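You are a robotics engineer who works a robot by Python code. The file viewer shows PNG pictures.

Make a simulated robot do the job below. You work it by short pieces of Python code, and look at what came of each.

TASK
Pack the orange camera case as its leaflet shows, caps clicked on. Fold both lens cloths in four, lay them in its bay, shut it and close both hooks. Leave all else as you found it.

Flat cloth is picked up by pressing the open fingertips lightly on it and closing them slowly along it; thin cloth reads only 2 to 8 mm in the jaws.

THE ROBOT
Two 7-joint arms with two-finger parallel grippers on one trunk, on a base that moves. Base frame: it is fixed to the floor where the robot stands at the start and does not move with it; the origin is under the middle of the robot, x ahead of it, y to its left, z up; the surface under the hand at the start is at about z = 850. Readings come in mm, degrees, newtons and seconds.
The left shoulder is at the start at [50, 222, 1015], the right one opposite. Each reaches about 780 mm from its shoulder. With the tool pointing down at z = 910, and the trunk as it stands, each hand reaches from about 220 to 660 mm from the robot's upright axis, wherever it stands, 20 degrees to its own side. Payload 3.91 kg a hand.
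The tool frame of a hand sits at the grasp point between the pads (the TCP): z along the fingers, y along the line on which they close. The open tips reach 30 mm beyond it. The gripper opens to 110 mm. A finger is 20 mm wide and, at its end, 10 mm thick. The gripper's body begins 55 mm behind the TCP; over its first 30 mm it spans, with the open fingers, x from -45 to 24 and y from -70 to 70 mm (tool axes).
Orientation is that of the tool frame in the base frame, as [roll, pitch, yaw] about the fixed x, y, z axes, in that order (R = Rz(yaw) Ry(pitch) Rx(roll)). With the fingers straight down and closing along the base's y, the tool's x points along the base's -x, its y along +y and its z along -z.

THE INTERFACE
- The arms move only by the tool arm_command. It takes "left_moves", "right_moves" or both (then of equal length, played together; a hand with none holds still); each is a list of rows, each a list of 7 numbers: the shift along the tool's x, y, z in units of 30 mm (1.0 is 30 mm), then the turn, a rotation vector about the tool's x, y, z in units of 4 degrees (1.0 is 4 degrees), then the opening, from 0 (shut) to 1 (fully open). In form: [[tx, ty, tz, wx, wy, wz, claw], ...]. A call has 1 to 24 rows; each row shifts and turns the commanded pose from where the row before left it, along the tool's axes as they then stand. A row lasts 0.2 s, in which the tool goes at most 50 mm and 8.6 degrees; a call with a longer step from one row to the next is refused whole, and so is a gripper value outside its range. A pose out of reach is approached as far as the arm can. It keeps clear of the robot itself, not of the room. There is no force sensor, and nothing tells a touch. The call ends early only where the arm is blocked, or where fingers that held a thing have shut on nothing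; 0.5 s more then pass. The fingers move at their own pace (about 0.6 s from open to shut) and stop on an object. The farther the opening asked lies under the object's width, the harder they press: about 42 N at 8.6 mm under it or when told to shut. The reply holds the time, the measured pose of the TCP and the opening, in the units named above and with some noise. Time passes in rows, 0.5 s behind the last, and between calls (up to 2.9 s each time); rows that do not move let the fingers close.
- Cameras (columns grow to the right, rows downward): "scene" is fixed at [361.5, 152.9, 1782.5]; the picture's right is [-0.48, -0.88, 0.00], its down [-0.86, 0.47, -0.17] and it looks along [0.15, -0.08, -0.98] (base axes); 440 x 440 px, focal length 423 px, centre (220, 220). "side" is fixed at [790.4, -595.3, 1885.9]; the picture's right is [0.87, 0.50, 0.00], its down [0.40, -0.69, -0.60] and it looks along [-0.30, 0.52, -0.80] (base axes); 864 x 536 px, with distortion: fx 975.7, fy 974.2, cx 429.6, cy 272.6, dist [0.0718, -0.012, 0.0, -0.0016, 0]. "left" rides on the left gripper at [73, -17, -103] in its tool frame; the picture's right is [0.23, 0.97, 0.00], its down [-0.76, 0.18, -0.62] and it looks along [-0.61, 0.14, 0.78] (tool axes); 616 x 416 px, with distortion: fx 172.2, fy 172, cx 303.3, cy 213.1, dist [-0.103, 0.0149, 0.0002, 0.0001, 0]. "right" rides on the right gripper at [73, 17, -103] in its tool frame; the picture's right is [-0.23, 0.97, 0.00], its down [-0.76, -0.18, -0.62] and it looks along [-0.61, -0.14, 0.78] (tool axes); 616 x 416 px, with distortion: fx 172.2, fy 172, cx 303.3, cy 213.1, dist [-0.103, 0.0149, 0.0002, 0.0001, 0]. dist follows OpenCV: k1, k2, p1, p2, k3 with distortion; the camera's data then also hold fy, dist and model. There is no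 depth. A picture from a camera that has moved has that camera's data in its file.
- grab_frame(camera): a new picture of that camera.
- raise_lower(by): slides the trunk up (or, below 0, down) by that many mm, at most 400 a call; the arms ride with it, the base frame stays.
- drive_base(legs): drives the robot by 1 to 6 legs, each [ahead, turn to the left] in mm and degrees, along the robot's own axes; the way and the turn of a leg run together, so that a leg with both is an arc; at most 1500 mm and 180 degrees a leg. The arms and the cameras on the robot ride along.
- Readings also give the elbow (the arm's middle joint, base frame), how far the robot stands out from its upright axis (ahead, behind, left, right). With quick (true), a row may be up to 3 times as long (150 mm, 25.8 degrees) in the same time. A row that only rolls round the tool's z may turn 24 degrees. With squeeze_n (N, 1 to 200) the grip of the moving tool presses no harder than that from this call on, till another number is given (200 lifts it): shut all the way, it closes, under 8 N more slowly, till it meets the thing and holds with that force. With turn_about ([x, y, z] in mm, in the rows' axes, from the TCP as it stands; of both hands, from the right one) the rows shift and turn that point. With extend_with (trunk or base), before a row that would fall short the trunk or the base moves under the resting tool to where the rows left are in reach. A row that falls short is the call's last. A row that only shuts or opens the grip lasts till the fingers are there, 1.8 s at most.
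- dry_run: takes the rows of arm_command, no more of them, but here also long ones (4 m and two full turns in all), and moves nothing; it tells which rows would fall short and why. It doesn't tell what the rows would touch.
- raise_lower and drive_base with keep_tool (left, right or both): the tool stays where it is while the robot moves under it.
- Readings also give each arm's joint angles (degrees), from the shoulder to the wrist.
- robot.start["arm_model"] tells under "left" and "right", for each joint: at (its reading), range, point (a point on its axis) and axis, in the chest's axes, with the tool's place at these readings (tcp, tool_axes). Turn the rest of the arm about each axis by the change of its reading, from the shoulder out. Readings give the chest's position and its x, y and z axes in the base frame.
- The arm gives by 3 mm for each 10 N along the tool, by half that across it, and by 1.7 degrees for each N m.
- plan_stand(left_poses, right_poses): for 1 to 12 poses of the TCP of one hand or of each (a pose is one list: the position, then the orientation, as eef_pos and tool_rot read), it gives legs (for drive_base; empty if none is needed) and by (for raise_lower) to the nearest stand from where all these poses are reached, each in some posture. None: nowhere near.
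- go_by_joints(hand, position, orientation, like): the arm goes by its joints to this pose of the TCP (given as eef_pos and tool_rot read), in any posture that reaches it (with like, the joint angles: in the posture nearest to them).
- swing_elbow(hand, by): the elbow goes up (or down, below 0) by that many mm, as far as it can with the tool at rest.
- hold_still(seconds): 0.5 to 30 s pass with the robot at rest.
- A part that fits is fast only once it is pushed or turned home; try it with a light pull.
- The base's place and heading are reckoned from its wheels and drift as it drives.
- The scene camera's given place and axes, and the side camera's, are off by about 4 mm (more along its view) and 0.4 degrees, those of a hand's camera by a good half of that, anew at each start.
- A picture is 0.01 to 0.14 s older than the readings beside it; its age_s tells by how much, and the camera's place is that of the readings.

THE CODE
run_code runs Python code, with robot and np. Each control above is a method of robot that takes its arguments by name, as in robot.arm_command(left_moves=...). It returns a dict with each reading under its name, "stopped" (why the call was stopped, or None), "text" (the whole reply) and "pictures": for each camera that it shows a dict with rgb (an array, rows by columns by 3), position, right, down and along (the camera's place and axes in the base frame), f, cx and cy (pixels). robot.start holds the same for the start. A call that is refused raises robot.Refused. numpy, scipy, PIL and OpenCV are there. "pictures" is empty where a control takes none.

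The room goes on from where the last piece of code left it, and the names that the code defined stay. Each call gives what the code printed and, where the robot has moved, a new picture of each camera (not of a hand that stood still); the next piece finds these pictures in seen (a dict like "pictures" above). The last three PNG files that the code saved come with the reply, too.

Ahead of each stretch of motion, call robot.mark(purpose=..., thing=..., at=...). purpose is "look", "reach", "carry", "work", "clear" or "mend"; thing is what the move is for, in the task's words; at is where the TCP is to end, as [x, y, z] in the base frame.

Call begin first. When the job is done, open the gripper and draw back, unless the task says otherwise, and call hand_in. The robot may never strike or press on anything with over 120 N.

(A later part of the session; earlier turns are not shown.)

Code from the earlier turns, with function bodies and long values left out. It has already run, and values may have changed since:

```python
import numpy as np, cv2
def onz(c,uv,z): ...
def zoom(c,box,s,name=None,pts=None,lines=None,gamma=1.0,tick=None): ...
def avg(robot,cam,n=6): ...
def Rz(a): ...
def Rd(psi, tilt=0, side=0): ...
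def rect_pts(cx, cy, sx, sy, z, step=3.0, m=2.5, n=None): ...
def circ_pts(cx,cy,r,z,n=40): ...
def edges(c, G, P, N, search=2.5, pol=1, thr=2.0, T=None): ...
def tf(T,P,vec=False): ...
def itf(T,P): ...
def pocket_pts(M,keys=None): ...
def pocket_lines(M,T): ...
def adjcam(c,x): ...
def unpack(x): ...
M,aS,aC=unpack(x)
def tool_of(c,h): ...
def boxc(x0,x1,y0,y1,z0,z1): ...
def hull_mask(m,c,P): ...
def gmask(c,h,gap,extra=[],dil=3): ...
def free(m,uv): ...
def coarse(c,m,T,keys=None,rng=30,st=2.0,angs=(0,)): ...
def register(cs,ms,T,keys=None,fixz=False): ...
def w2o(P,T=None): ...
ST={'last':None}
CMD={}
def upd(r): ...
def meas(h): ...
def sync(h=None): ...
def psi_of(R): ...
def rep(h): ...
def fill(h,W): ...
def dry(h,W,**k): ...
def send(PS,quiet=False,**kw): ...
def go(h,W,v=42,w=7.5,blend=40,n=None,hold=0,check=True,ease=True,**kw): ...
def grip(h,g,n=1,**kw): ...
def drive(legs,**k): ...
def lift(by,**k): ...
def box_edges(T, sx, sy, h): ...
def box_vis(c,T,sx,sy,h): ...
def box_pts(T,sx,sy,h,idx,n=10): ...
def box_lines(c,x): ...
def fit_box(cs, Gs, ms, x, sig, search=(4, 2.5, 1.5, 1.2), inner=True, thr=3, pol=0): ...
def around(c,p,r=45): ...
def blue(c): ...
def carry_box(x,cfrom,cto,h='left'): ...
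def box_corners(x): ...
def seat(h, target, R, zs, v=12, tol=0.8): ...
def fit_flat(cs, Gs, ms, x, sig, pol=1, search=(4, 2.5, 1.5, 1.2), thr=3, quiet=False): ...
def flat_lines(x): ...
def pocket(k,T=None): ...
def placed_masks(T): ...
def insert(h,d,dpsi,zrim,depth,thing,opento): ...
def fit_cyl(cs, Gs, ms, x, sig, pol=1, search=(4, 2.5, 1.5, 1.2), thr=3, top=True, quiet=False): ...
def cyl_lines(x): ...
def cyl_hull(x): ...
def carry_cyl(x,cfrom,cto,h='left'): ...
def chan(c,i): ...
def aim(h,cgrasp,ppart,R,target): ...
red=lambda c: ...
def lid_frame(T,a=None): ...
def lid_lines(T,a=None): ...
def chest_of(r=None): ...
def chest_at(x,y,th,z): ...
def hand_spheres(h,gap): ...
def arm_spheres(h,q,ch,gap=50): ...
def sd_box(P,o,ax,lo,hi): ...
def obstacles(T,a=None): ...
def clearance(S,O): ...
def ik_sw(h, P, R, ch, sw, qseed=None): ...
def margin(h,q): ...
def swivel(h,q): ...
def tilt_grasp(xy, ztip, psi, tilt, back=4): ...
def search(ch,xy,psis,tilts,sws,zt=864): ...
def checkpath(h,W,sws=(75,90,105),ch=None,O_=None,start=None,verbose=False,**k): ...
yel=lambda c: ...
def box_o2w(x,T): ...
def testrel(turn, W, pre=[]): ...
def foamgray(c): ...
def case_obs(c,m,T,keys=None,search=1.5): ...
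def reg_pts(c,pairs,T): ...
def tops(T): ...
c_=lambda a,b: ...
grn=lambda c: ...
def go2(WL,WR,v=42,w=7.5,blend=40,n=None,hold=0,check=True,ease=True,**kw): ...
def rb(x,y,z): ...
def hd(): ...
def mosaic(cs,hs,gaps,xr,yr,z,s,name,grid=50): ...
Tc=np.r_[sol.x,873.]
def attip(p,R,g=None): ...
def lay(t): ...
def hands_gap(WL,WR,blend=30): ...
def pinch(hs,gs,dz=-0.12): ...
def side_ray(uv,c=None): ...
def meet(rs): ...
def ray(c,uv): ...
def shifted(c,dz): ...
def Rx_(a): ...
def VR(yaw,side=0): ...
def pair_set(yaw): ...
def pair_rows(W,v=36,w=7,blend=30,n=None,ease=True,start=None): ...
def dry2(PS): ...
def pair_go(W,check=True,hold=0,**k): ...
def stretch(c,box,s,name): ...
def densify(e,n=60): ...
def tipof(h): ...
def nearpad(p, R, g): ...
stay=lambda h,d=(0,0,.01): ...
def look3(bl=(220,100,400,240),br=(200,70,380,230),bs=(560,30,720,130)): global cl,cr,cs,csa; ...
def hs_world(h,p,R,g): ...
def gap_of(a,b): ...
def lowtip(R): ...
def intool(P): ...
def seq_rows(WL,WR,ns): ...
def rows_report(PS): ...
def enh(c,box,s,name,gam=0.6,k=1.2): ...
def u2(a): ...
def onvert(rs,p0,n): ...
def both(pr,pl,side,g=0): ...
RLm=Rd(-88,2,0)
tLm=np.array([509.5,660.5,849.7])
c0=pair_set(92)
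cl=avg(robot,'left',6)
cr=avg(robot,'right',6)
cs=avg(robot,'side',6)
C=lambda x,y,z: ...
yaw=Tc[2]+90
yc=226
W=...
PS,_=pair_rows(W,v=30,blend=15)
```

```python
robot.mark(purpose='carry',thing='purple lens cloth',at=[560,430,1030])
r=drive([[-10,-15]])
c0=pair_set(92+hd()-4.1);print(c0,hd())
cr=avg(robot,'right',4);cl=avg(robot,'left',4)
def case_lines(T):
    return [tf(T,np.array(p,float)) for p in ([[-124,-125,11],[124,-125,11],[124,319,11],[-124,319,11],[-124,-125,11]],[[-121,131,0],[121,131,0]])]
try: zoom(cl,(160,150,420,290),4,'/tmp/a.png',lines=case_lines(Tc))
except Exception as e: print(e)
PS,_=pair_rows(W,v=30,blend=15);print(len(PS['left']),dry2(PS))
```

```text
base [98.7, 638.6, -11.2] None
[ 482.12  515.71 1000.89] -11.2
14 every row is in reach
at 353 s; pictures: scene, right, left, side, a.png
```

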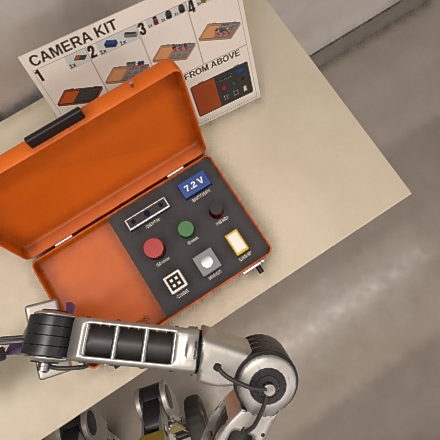

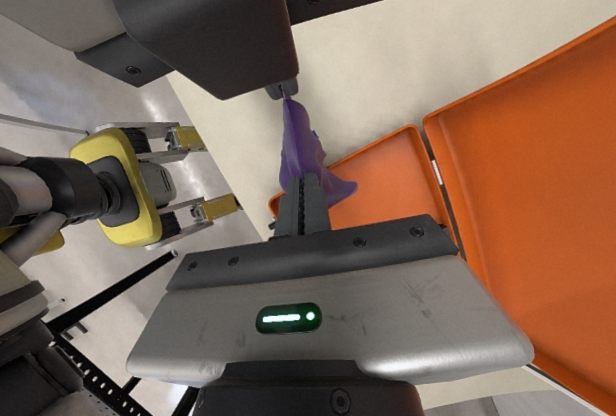

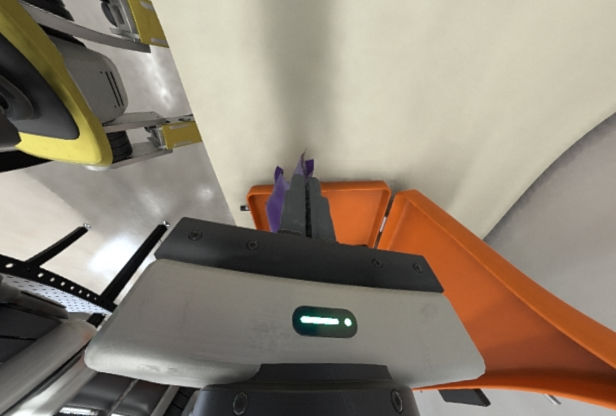

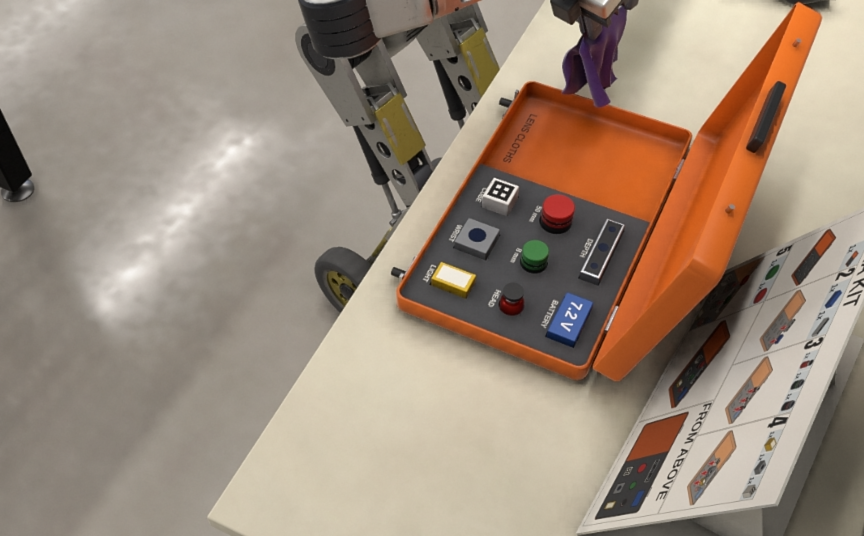

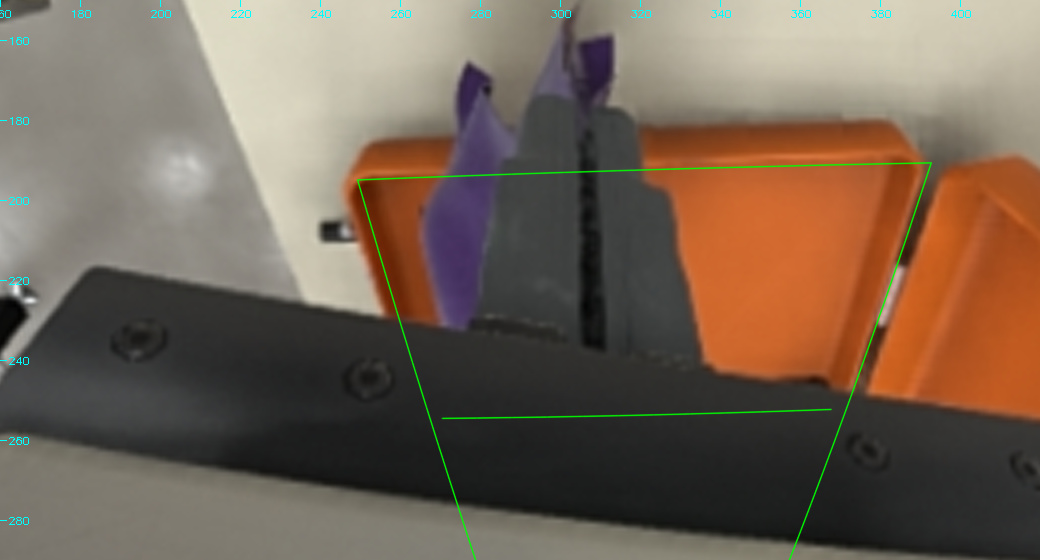

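```python
def case_obst(T):
    o=tf(T,np.zeros(3));a=np.radians(T[2]);ax=[np.array([np.cos(a),np.sin(a),0]),np.array([-np.sin(a),np.cos(a),0]),np.array([0,0,1.])]
    D=dict(obstacles(T))
    for k,(lo,hi) in {'front':([-127,-128,-23],[-120,321,12]),'back':([120,-128,-23],[127,321,12]),'leftw':([-127,316,-23],[127,321,12]),'foam':([-121,-125,-23],[121,131,0]),'parts':([-105,-110,0],[110,102,34]),'floor':([-400,-400,-60],[400,700,-20]),'knob':([-162,245,-20],[-127,300,10])}.items(): D[k]=(o,ax,lo,hi)
    return D
OC=case_obst(Tc)
def rows_clear(PS,O_):
    out=[]
    for h in PS:
        cs_=[clearance(hs_world(h,*p),O_) for p in PS[h]];out.append((h,[(round(c[0]),c[1]) for c in cs_]))
    return out
yc=233
W=[(C(20,yc+40,1016),VR(yaw-4,-3),0),(C(78,yc,1003),VR(yaw,-8),0),(C(72,yc,966),VR(yaw,-8),0),(C(25,yc,925),VR(yaw,-10),0),(C(-35,yc,886),VR(yaw,-15),0),(C(-72,yc,866),VR(yaw,-18),0)]
PS,_=pair_rows(W+[(C(-74,yc,871),None,24),(C(-80,yc,910),None,26)],v=22,blend=15);print(len(PS['left']),dry2(PS))
for h,l in rows_clear(PS,OC): print(h,l)
```

```text
21 every row is in reach
left [(134, 'leftw'), (130, 'leftw'), (123, 'lid left'), (114, 'lid left'), (104, 'lid left'), (93, 'lid left'), (80, 'lid left'), (67, 'lid left'), (58, 'lid left'), (56, 'lid left'), (64, 'lid left'), (63, 'leftw'), (52, 'leftw'), (43, 'leftw'), (36, 'leftw'), (31, 'leftw'), (23, 'floor'), (12, 'floor'), (13, 'front'), (21, 'front'), (26, 'front')]
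right [(117, 'leftw'), (121, 'leftw'), (129, 'leftw'), (139, 'lid front'), (125, 'lid front'), (109, 'lid front'), (93, 'lid front'), (77, 'lid front'), (67, 'lid front'), (75, 'lid front'), (84, 'lid plate'), (84, 'foam'), (72, 'floor'), (60, 'floor'), (48, 'floor'), (36, 'floor'), (24, 'floor'), (14, 'floor'), (14, 'front'), (22, 'front'), (27, 'front')]
at 353 s; pictures: scene, side
```

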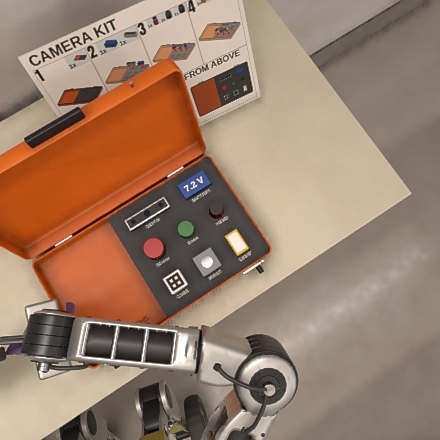

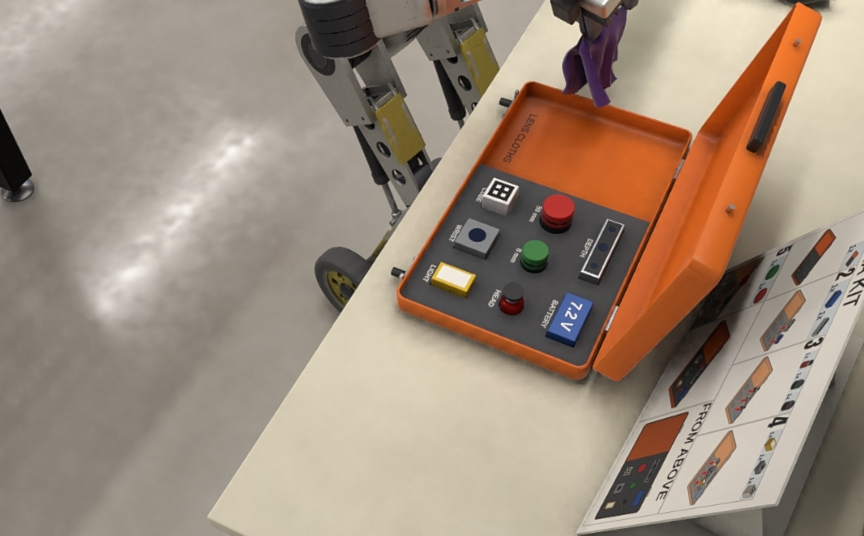

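```python
W=[(C(20,yc+40,1016),VR(yaw-4,-3),0),(C(78,yc,1003),VR(yaw,-8),0),(C(72,yc,966),VR(yaw,-8),0),(C(25,yc,925),VR(yaw+2,-10),0),(C(-35,yc,886),VR(yaw+3,-15),0),(C(-70,yc,868),VR(yaw+3,-18),0)]
robot.mark(purpose='carry',thing='purple lens cloth',at=[float(v) for v in C(-79,yc,897)])
r=pair_go(W[:2],v=28,blend=20)
r=pair_go(W[2:],v=18,blend=15)
look3(bl=(260,80,520,260),br=(240,20,500,260),bs=(480,60,720,240))
```

```text
left t 354.8 pos [ 595.2  435.5 1031. ] d [-0.38 -0.01 -0.07] dang 0.30 psi -86.7 gap 1.9 q [ 108  -16 -100   40  106  -89  -21] elbow [ 434.  696. 1190.] chest z 1105.9 
right t 354.8 pos [ 601.1  336.8 1031.5] d [-0.41 -0.57 -0.3 ] dang 0.21 psi -87.0 gap 2.4 q [ 99  39 -86  68 -66  88 -75] elbow [ 306.  192. 1145.] chest z 1105.9 
left t 358.5 pos [440.5 427.2 894.7] d [-0.24  0.24 -0.18] dang 0.27 psi -83.8 gap 1.9 q [ 108  -17 -111   85   92  -72   27] elbow [ 433.  691. 1183.] chest z 1105.5 
right t 358.5 pos [451.3 329.2 896.1] d [-0.35 -0.05  0.36] dang 0.14 psi -83.9 gap 2.7 q [ 84  73 -92 116 -79  59 -74] elbow [ 152.  114. 1094.] chest z 1105.5
at 359 s; pictures: scene, right, left, side, a.png, b.png, c.png
```

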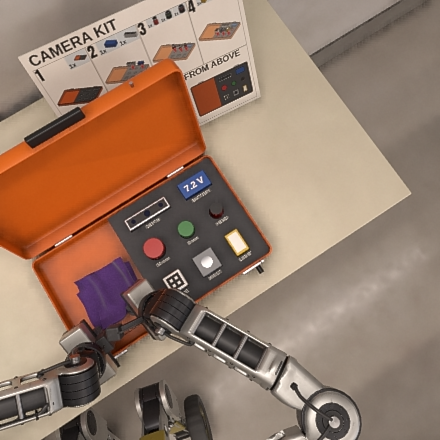

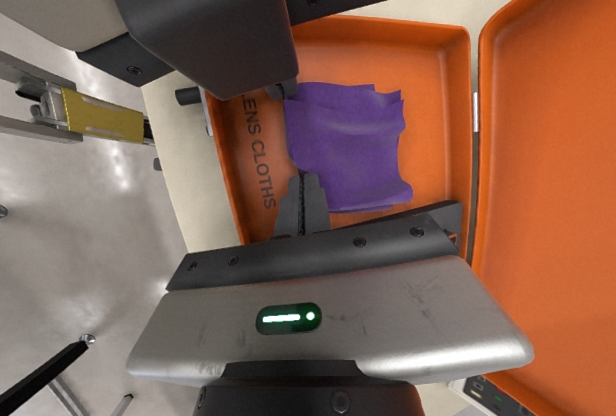

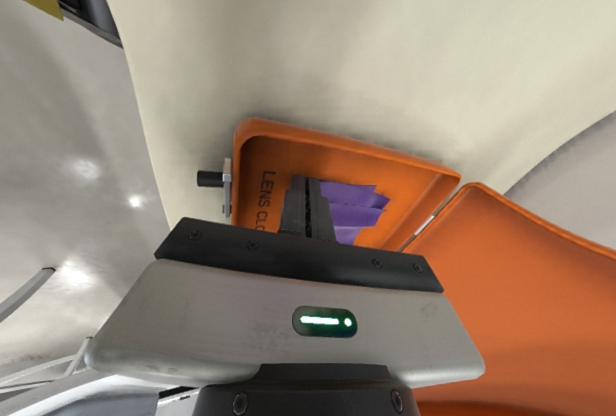

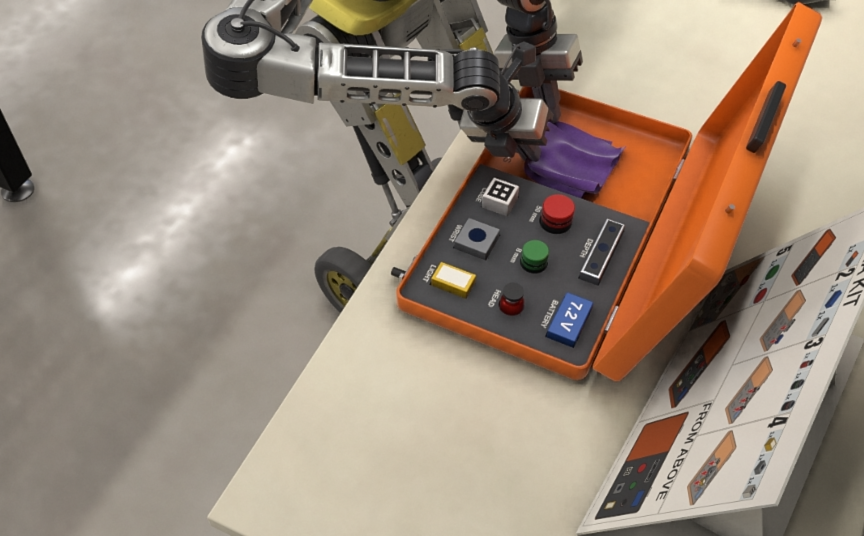

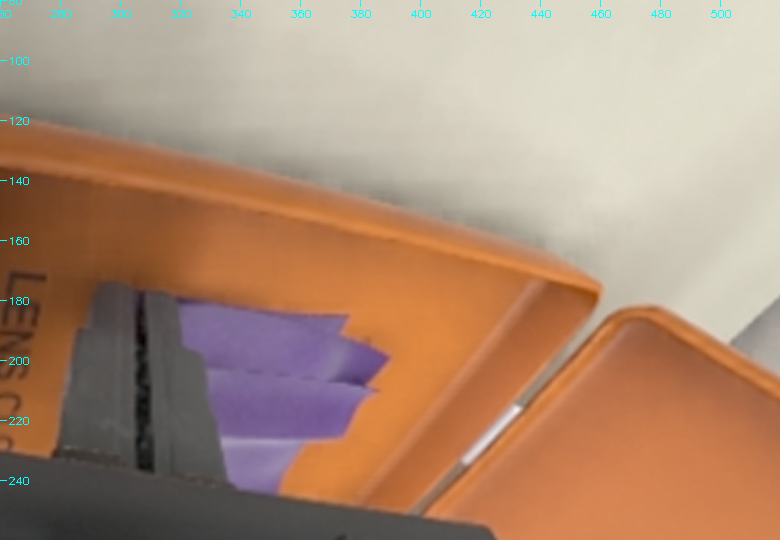

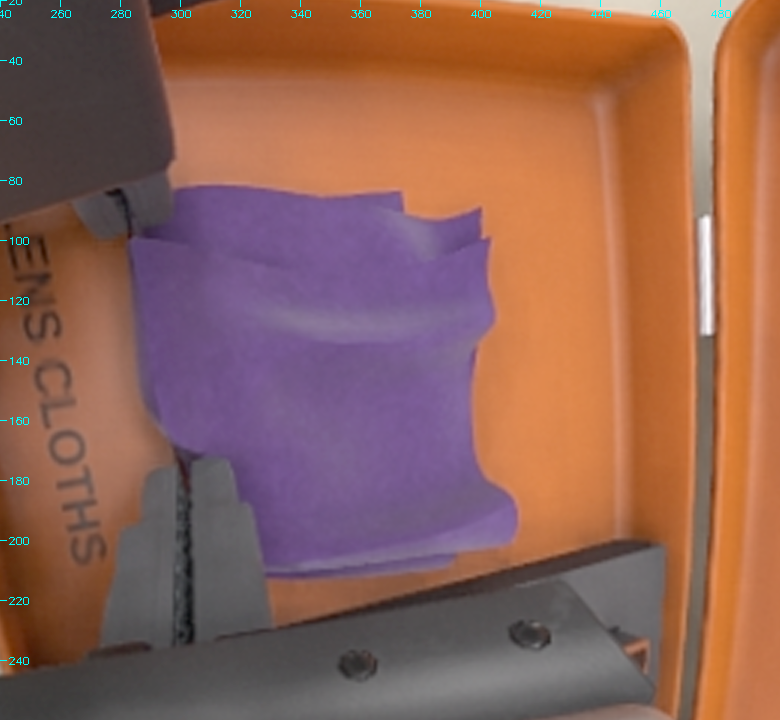

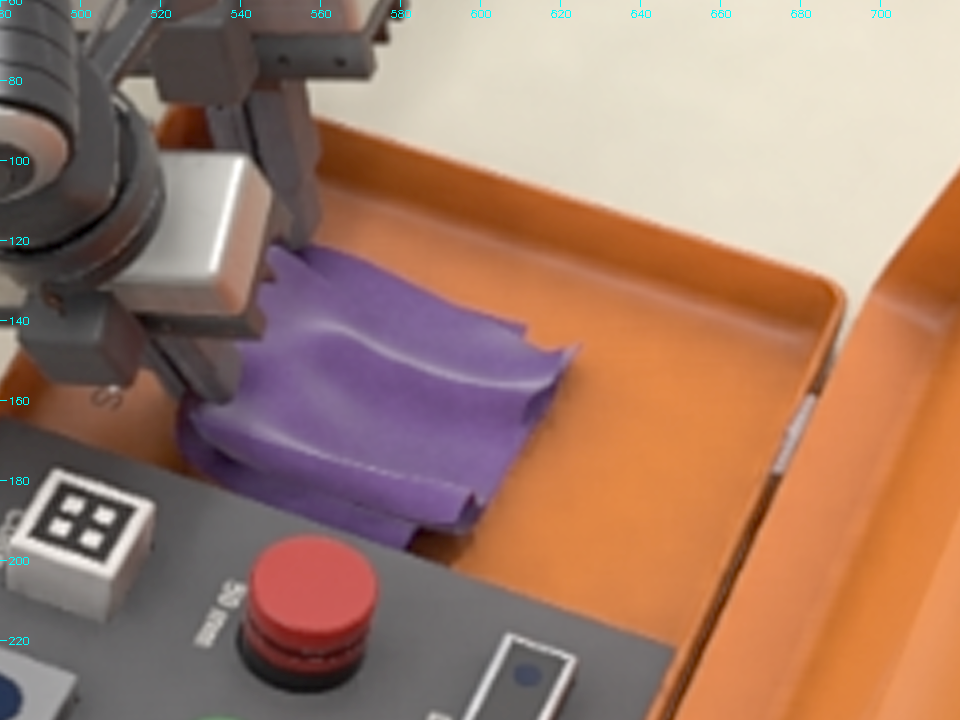

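```python
hookL1=cl;hookR1=cr;Tc_hook1=np.array(Tc)
robot.mark(purpose='clear',thing='purple lens cloth',at=[float(v) for v in C(-70,yc,1000)])
r=pair_go([(C(-75,yc,867),None,0)],n=1,ease=False,check=False)
r=pair_go([(C(-76,yc,870),None,22)],n=2,ease=False,hold=1,check=False)
r=pair_go([(C(-84,yc,905),None,24),(C(-60,yc+25,975),VR(yaw,-6),30)],v=22,blend=15)
look3(bl=(200,120,460,280),br=(220,40,480,260),bs=(480,60,720,240))
```

```text
left t 359.1 pos [435.9 427.  894.1] d [0.16 0.3  0.22] dang 0.19 psi -83.7 gap 1.9 q [ 108  -17 -111   85   92  -72   28] elbow [ 432.  690. 1183.] chest z 1105.5 
right t 359.1 pos [446.4 328.9 895.1] d [-0.26 -0.09  0.36] dang 0.16 psi -83.9 gap 2.7 q [ 84  74 -92 117 -79  58 -74] elbow [ 147.  113. 1094.] chest z 1105.5 
left t 359.9 pos [435.1 426.6 896.6] d [ 0.35 -0.05 -0.28] dang 0.23 psi -83.7 gap 21.9 q [ 108  -17 -111   85   92  -73   28] elbow [ 432.  690. 1184.] chest z 1105.4 
right t 359.9 pos [445.3 329.4 897.2] d [-0.36  0.46 -0.54] dang 0.14 psi -83.9 gap 21.6 q [ 84  74 -92 117 -79  59 -73] elbow [ 146.  113. 1094.] chest z 1105.4 
left t 362.0 pos [ 457.3  453.8 1003.2] d [-0.16  0.4  -0.01] dang 0.07 psi -86.6 gap 29.7 q [112  -5 -98  83 107 -83  10] elbow [ 449.  747. 1214.] chest z 1105.6 
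right t 362.0 pos [ 462.8  355.6 1003.8] d [-0.61  0.34 -0.1 ] dang 0.20 psi -87.0 gap 30.5 q [ 98  62 -86 108 -66  81 -59] elbow [ 206.  129. 1128.] chest z 1105.6
at 362 s; pictures: scene, right, left, side, a.png, b.png, c.png
```

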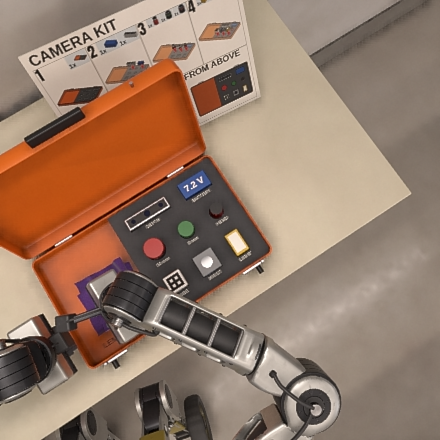

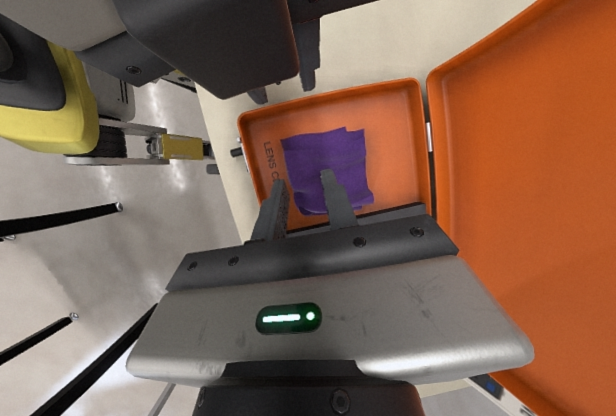

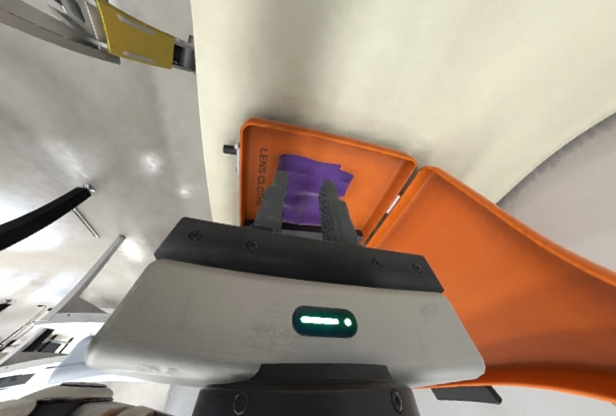

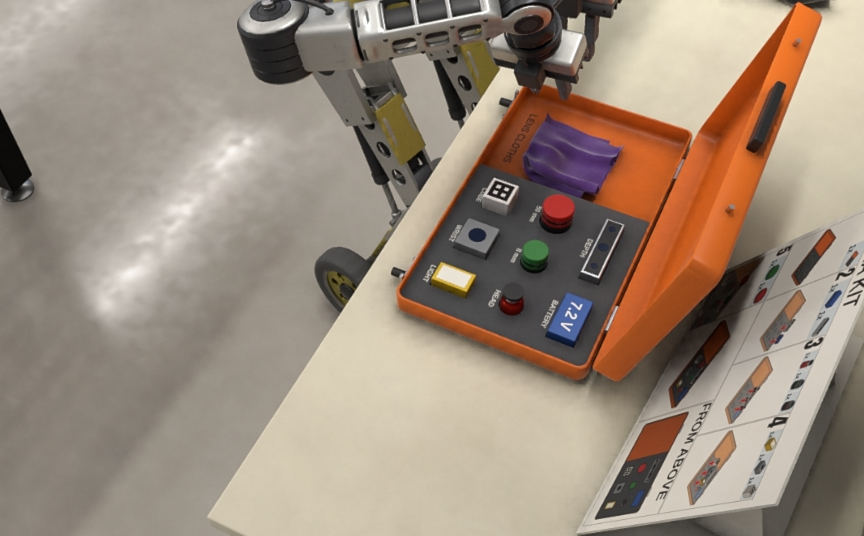

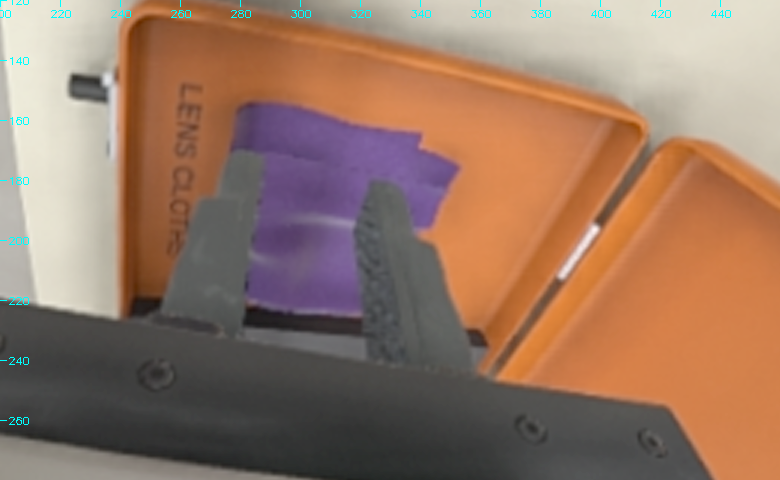

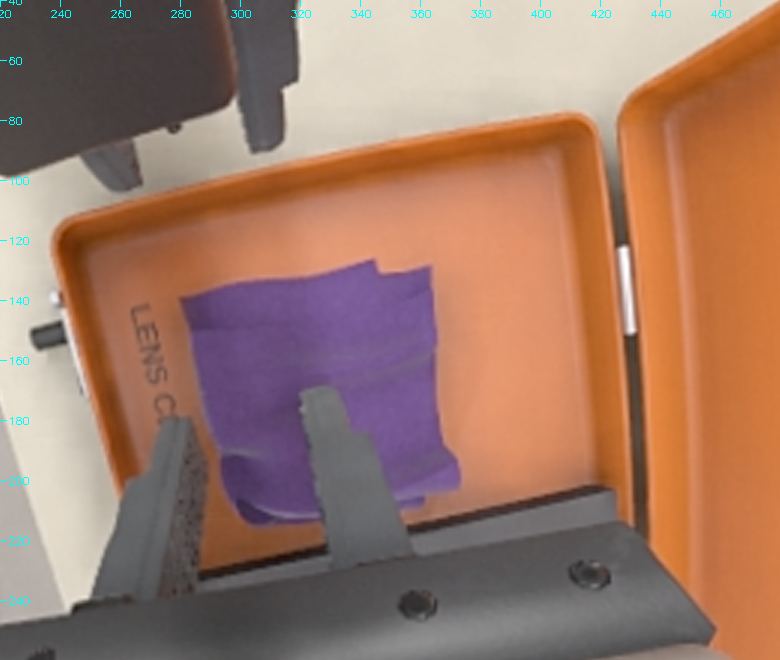

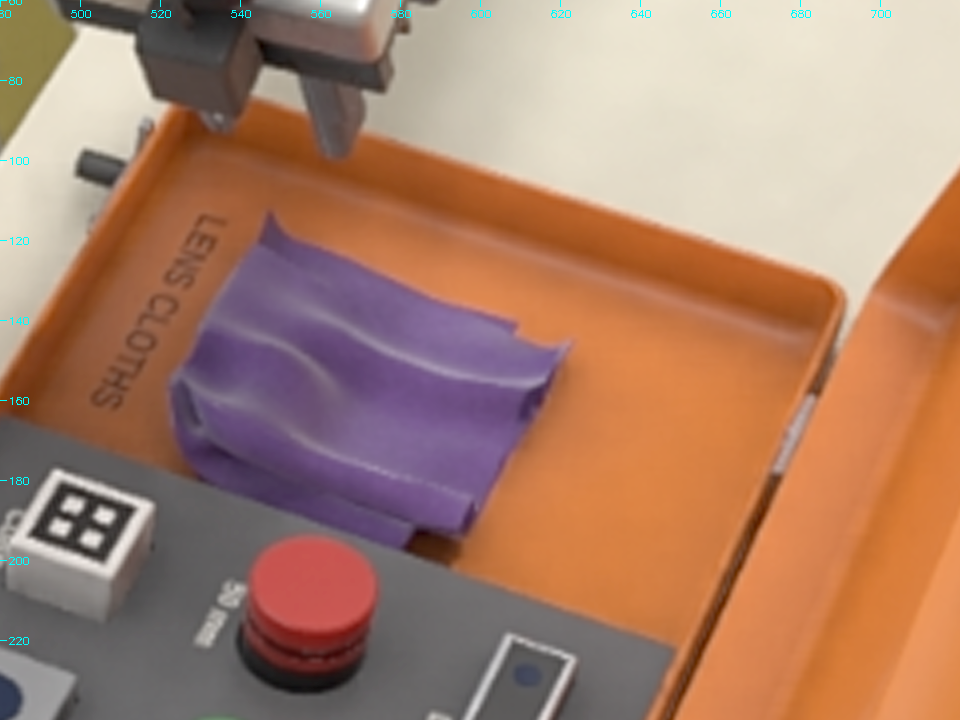

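```python
hookL2=cl;hookR2=cr
robot.mark(purpose='reach',thing='grey lens cloth',at=[485,762,1003])
r=drive([[0,45]])
print({h:tipof(h).round(1) for h in CMD})
cl=avg(robot,'left',8);cr=avg(robot,'right',8)
gL0=cl;gR0=cr
mosaic([cl,cr],['left','right'],[30,30],(440,820),(760,1060),855,3,'/tmp/a.png',grid=20)
mosaic([cr,cl],['right','left'],[30,30],(440,820),(760,1060),855,3,'/tmp/b.png',grid=20)
```

```text
base [95.7, 634.3, 32.2] None
{'left': array([487.4, 751.4, 973.1]), 'right': array([549.3, 692.9, 976.2])}
at 364 s; pictures: scene, right, left, side, a.png, b.png
```

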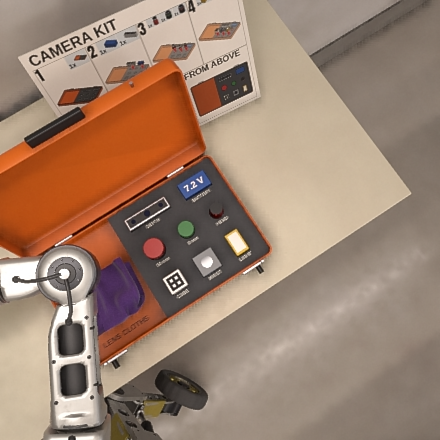

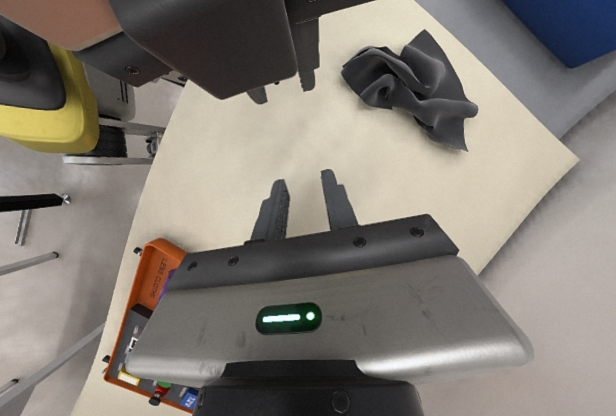

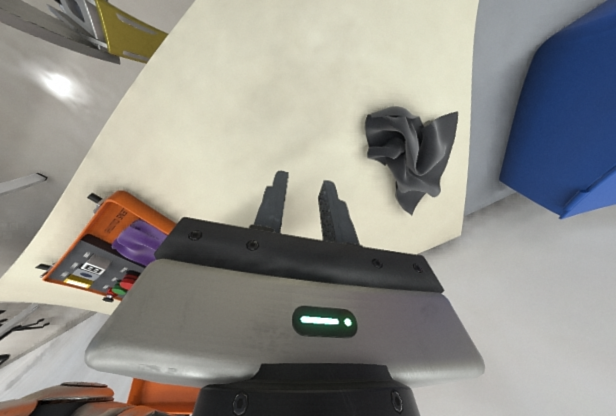

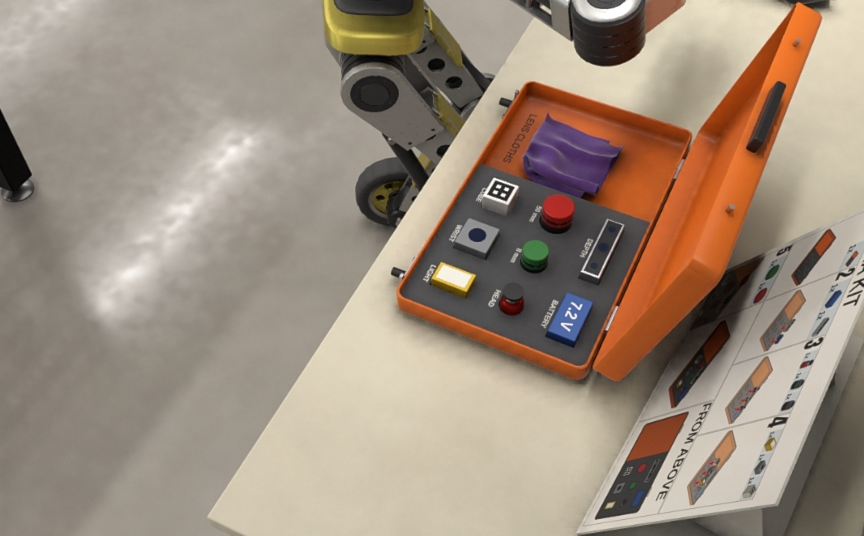

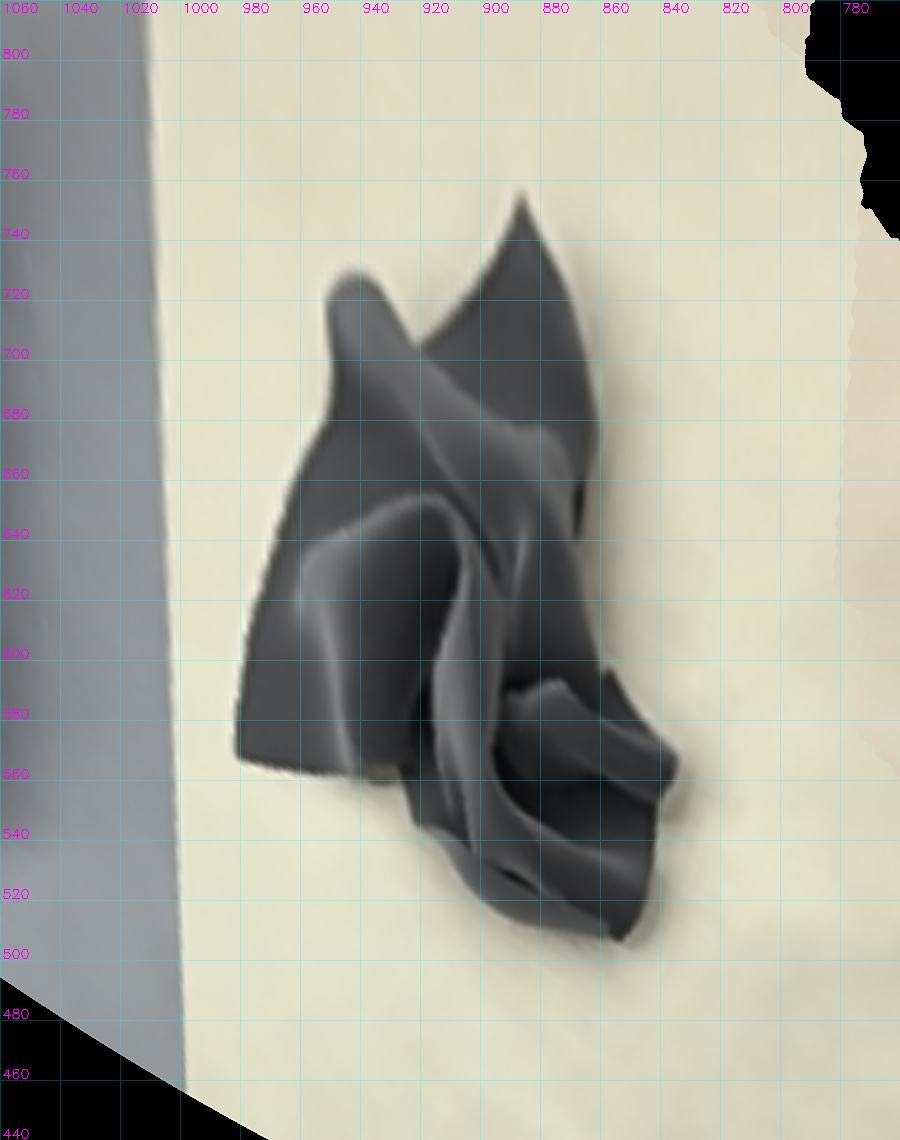

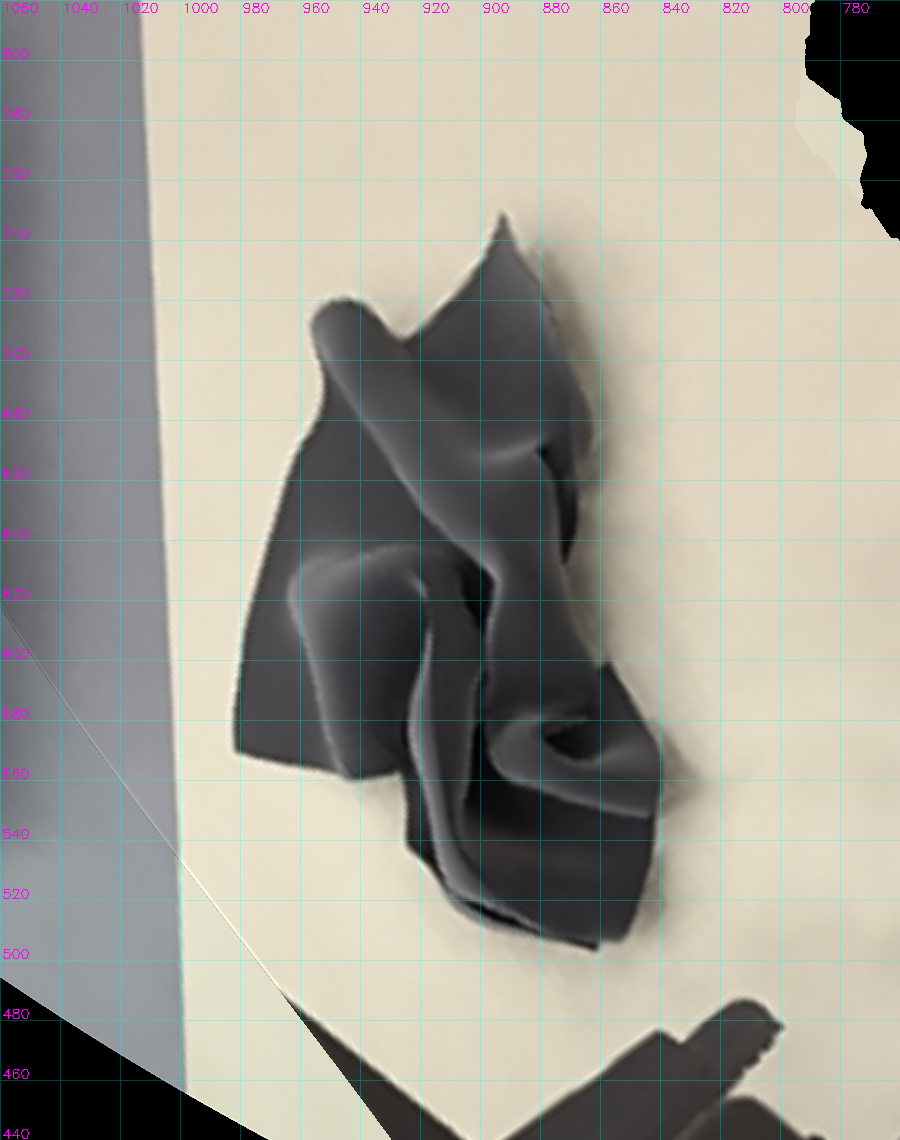

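```python
cs=avg(robot,'side',4);csa=adjcam(cs,aS)
enh(cl,(355,95,470,225),7,'/tmp/a.png',gam=0.55);enh(cr,(330,20,490,165),6,'/tmp/b.png',gam=0.55)
print('A',meet([ray(cl,(458,111.5)),ray(cr,(424.5,29))]),'B',meet([ray(cl,(411.5,215)),ray(cr,(468,151.5))]))
bx,by,th=ST['last']['robot x, y, heading']
def rel_(P): return (Rz(-th)@(np.array(P)-[bx,by,0])).round()
p,d=side_ray((388,196))
for z in (70,90,110): print('wheel hub',rel_(p+d*(z-p[2])/d[2]))
print(ST['last']['stands out'])
for nm,u in (('torso corner',(420,40)),('torso corner2',(410,55)),('thigh',(440,135))):
    p,d=side_ray(u);print(nm,[rel_(p+d*(z-p[2])/d[2]).tolist() for z in (500,650,800)])
```

```text
A (array([570.9, 985.2, 851.7]), [0.1, 0.1]) B (array([739.5, 882.7, 866.9]), [1.4, 1.4])
wheel hub [-60. 204.  70.]
wheel hub [-61. 186.  90.]
wheel hub [-61. 168. 110.]
[470.0, 290.0, 290.0, 540.0]
torso corner [[25.0, 267.0, 500.0], [15.0, 85.0, 650.0], [5.0, -98.0, 800.0]]
torso corner2 [[0.0, 219.0, 500.0], [-7.0, 42.0, 650.0], [-14.0, -135.0, 800.0]]
thigh [[48.0, -24.0, 500.0], [36.0, -174.0, 650.0], [24.0, -325.0, 800.0]]
at 364 s; pictures: a.png, b.png
```

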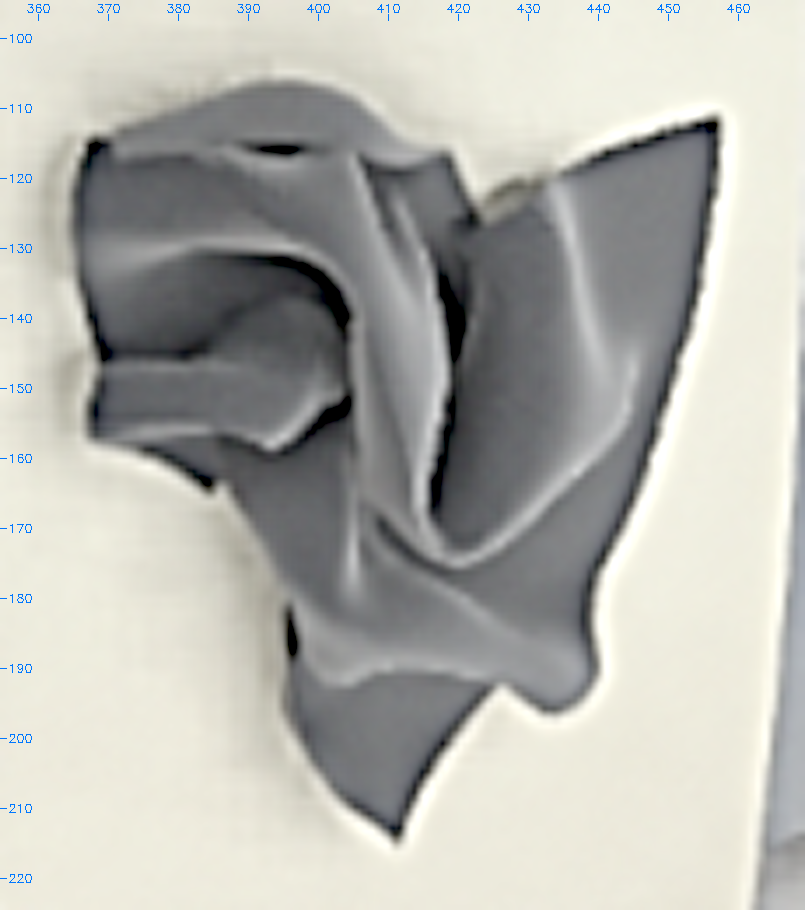

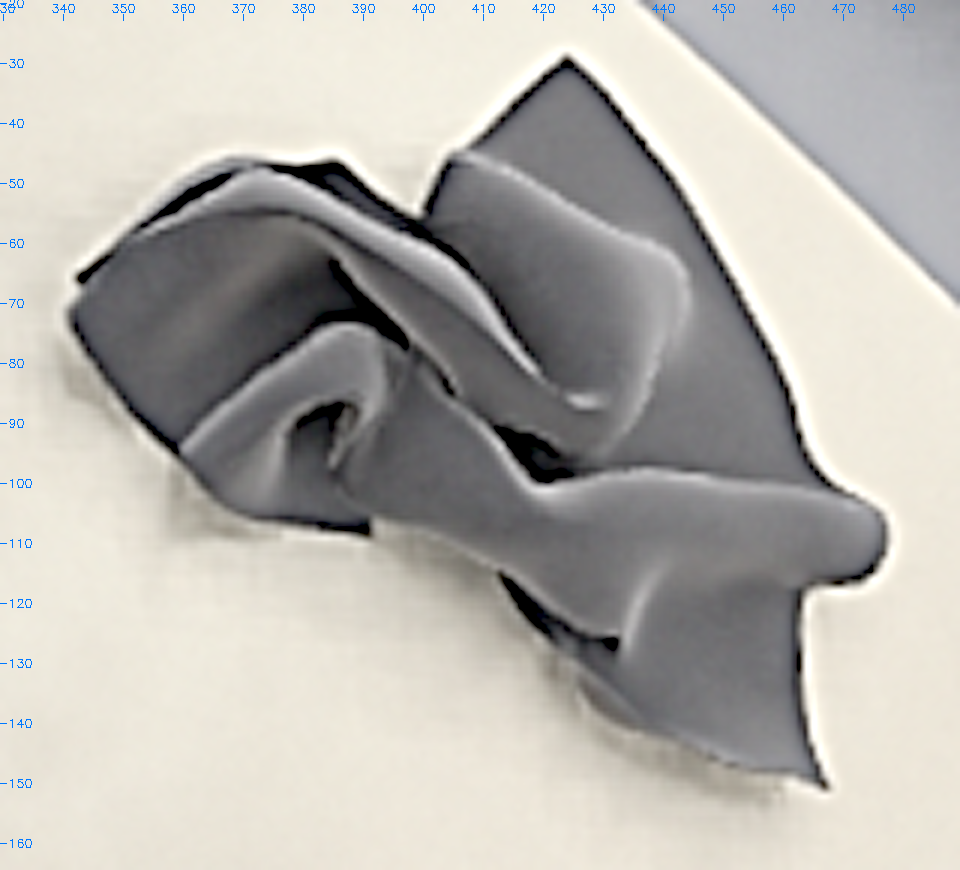

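```python
A_=np.array([571,985,0.]);B_=np.array([739.5,882.7,0.])
aA=-8;aB=-49
RA=Rd(aA,12,0);RB=Rd(aB,-6,0)
tA=A_+22*u2(aA)-(7+15)*u2(aA+90);tB=B_-24*u2(aB)-(7+15)*u2(aB+90)
print(tA,tB,gap_of(attip(tA+[0,0,852],RA,30),attip(tB+[0,0,852],RB,30)))
robot.mark(purpose='reach',thing='grey lens cloth',at=[float(v) for v in tA+[0,0,935]])
r=drive([[36,12]])
WL=[attip(tA+[-6,0,905],RA,30)];WR=[attip(tB+[0,0,908],RB,30)]
g_=hands_gap(WL,WR);print(g_);assert g_.min()>12
r=go2(WL,WR,v=34,w=7)
cl=avg(robot,'left',5);cr=avg(robot,'right',5)
mosaic([cl,cr],['left','right'],[30,30],(480,780),(800,1030),852,4,'/tmp/a.png',grid=20)
mosaic([cr,cl],['right','left'],[30,30],(480,780),(800,1030),852,4,'/tmp/b.png',grid=20)
```

```text
[589.72 960.15   0.  ] [707.15 886.38   0.  ] (46, 21, 25)
base [124.6, 658.0, 44.1] None
[14. 16. 17. 18. 20. 21. 22. 24. 25. 27. 28. 29. 29. 30. 31. 33. 34. 35. 36. 37. 39. 40. 41. 43. 44. 46. 47. 49. 50. 52.]
left t 367.8 pos [577.2 961.5 934.2] d [-0.35  0.48 -0.14] dang 0.16 psi -7.9 gap 29.7 q [  98   -7 -102   52  103  -73    6] elbow [ 254. 1015. 1142.] chest z 1105.5 
right t 367.8 pos [709.1 884.3 937.5] d [-0.11  0.29 -0.34] dang 0.22 psi -49.0 gap 30.5 q [ 94  34 -94  59 -80  88 -62] elbow [ 604.  607. 1124.] chest z 1105.5
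at 368 s; pictures: scene, right, left, side, a.png, b.png
```

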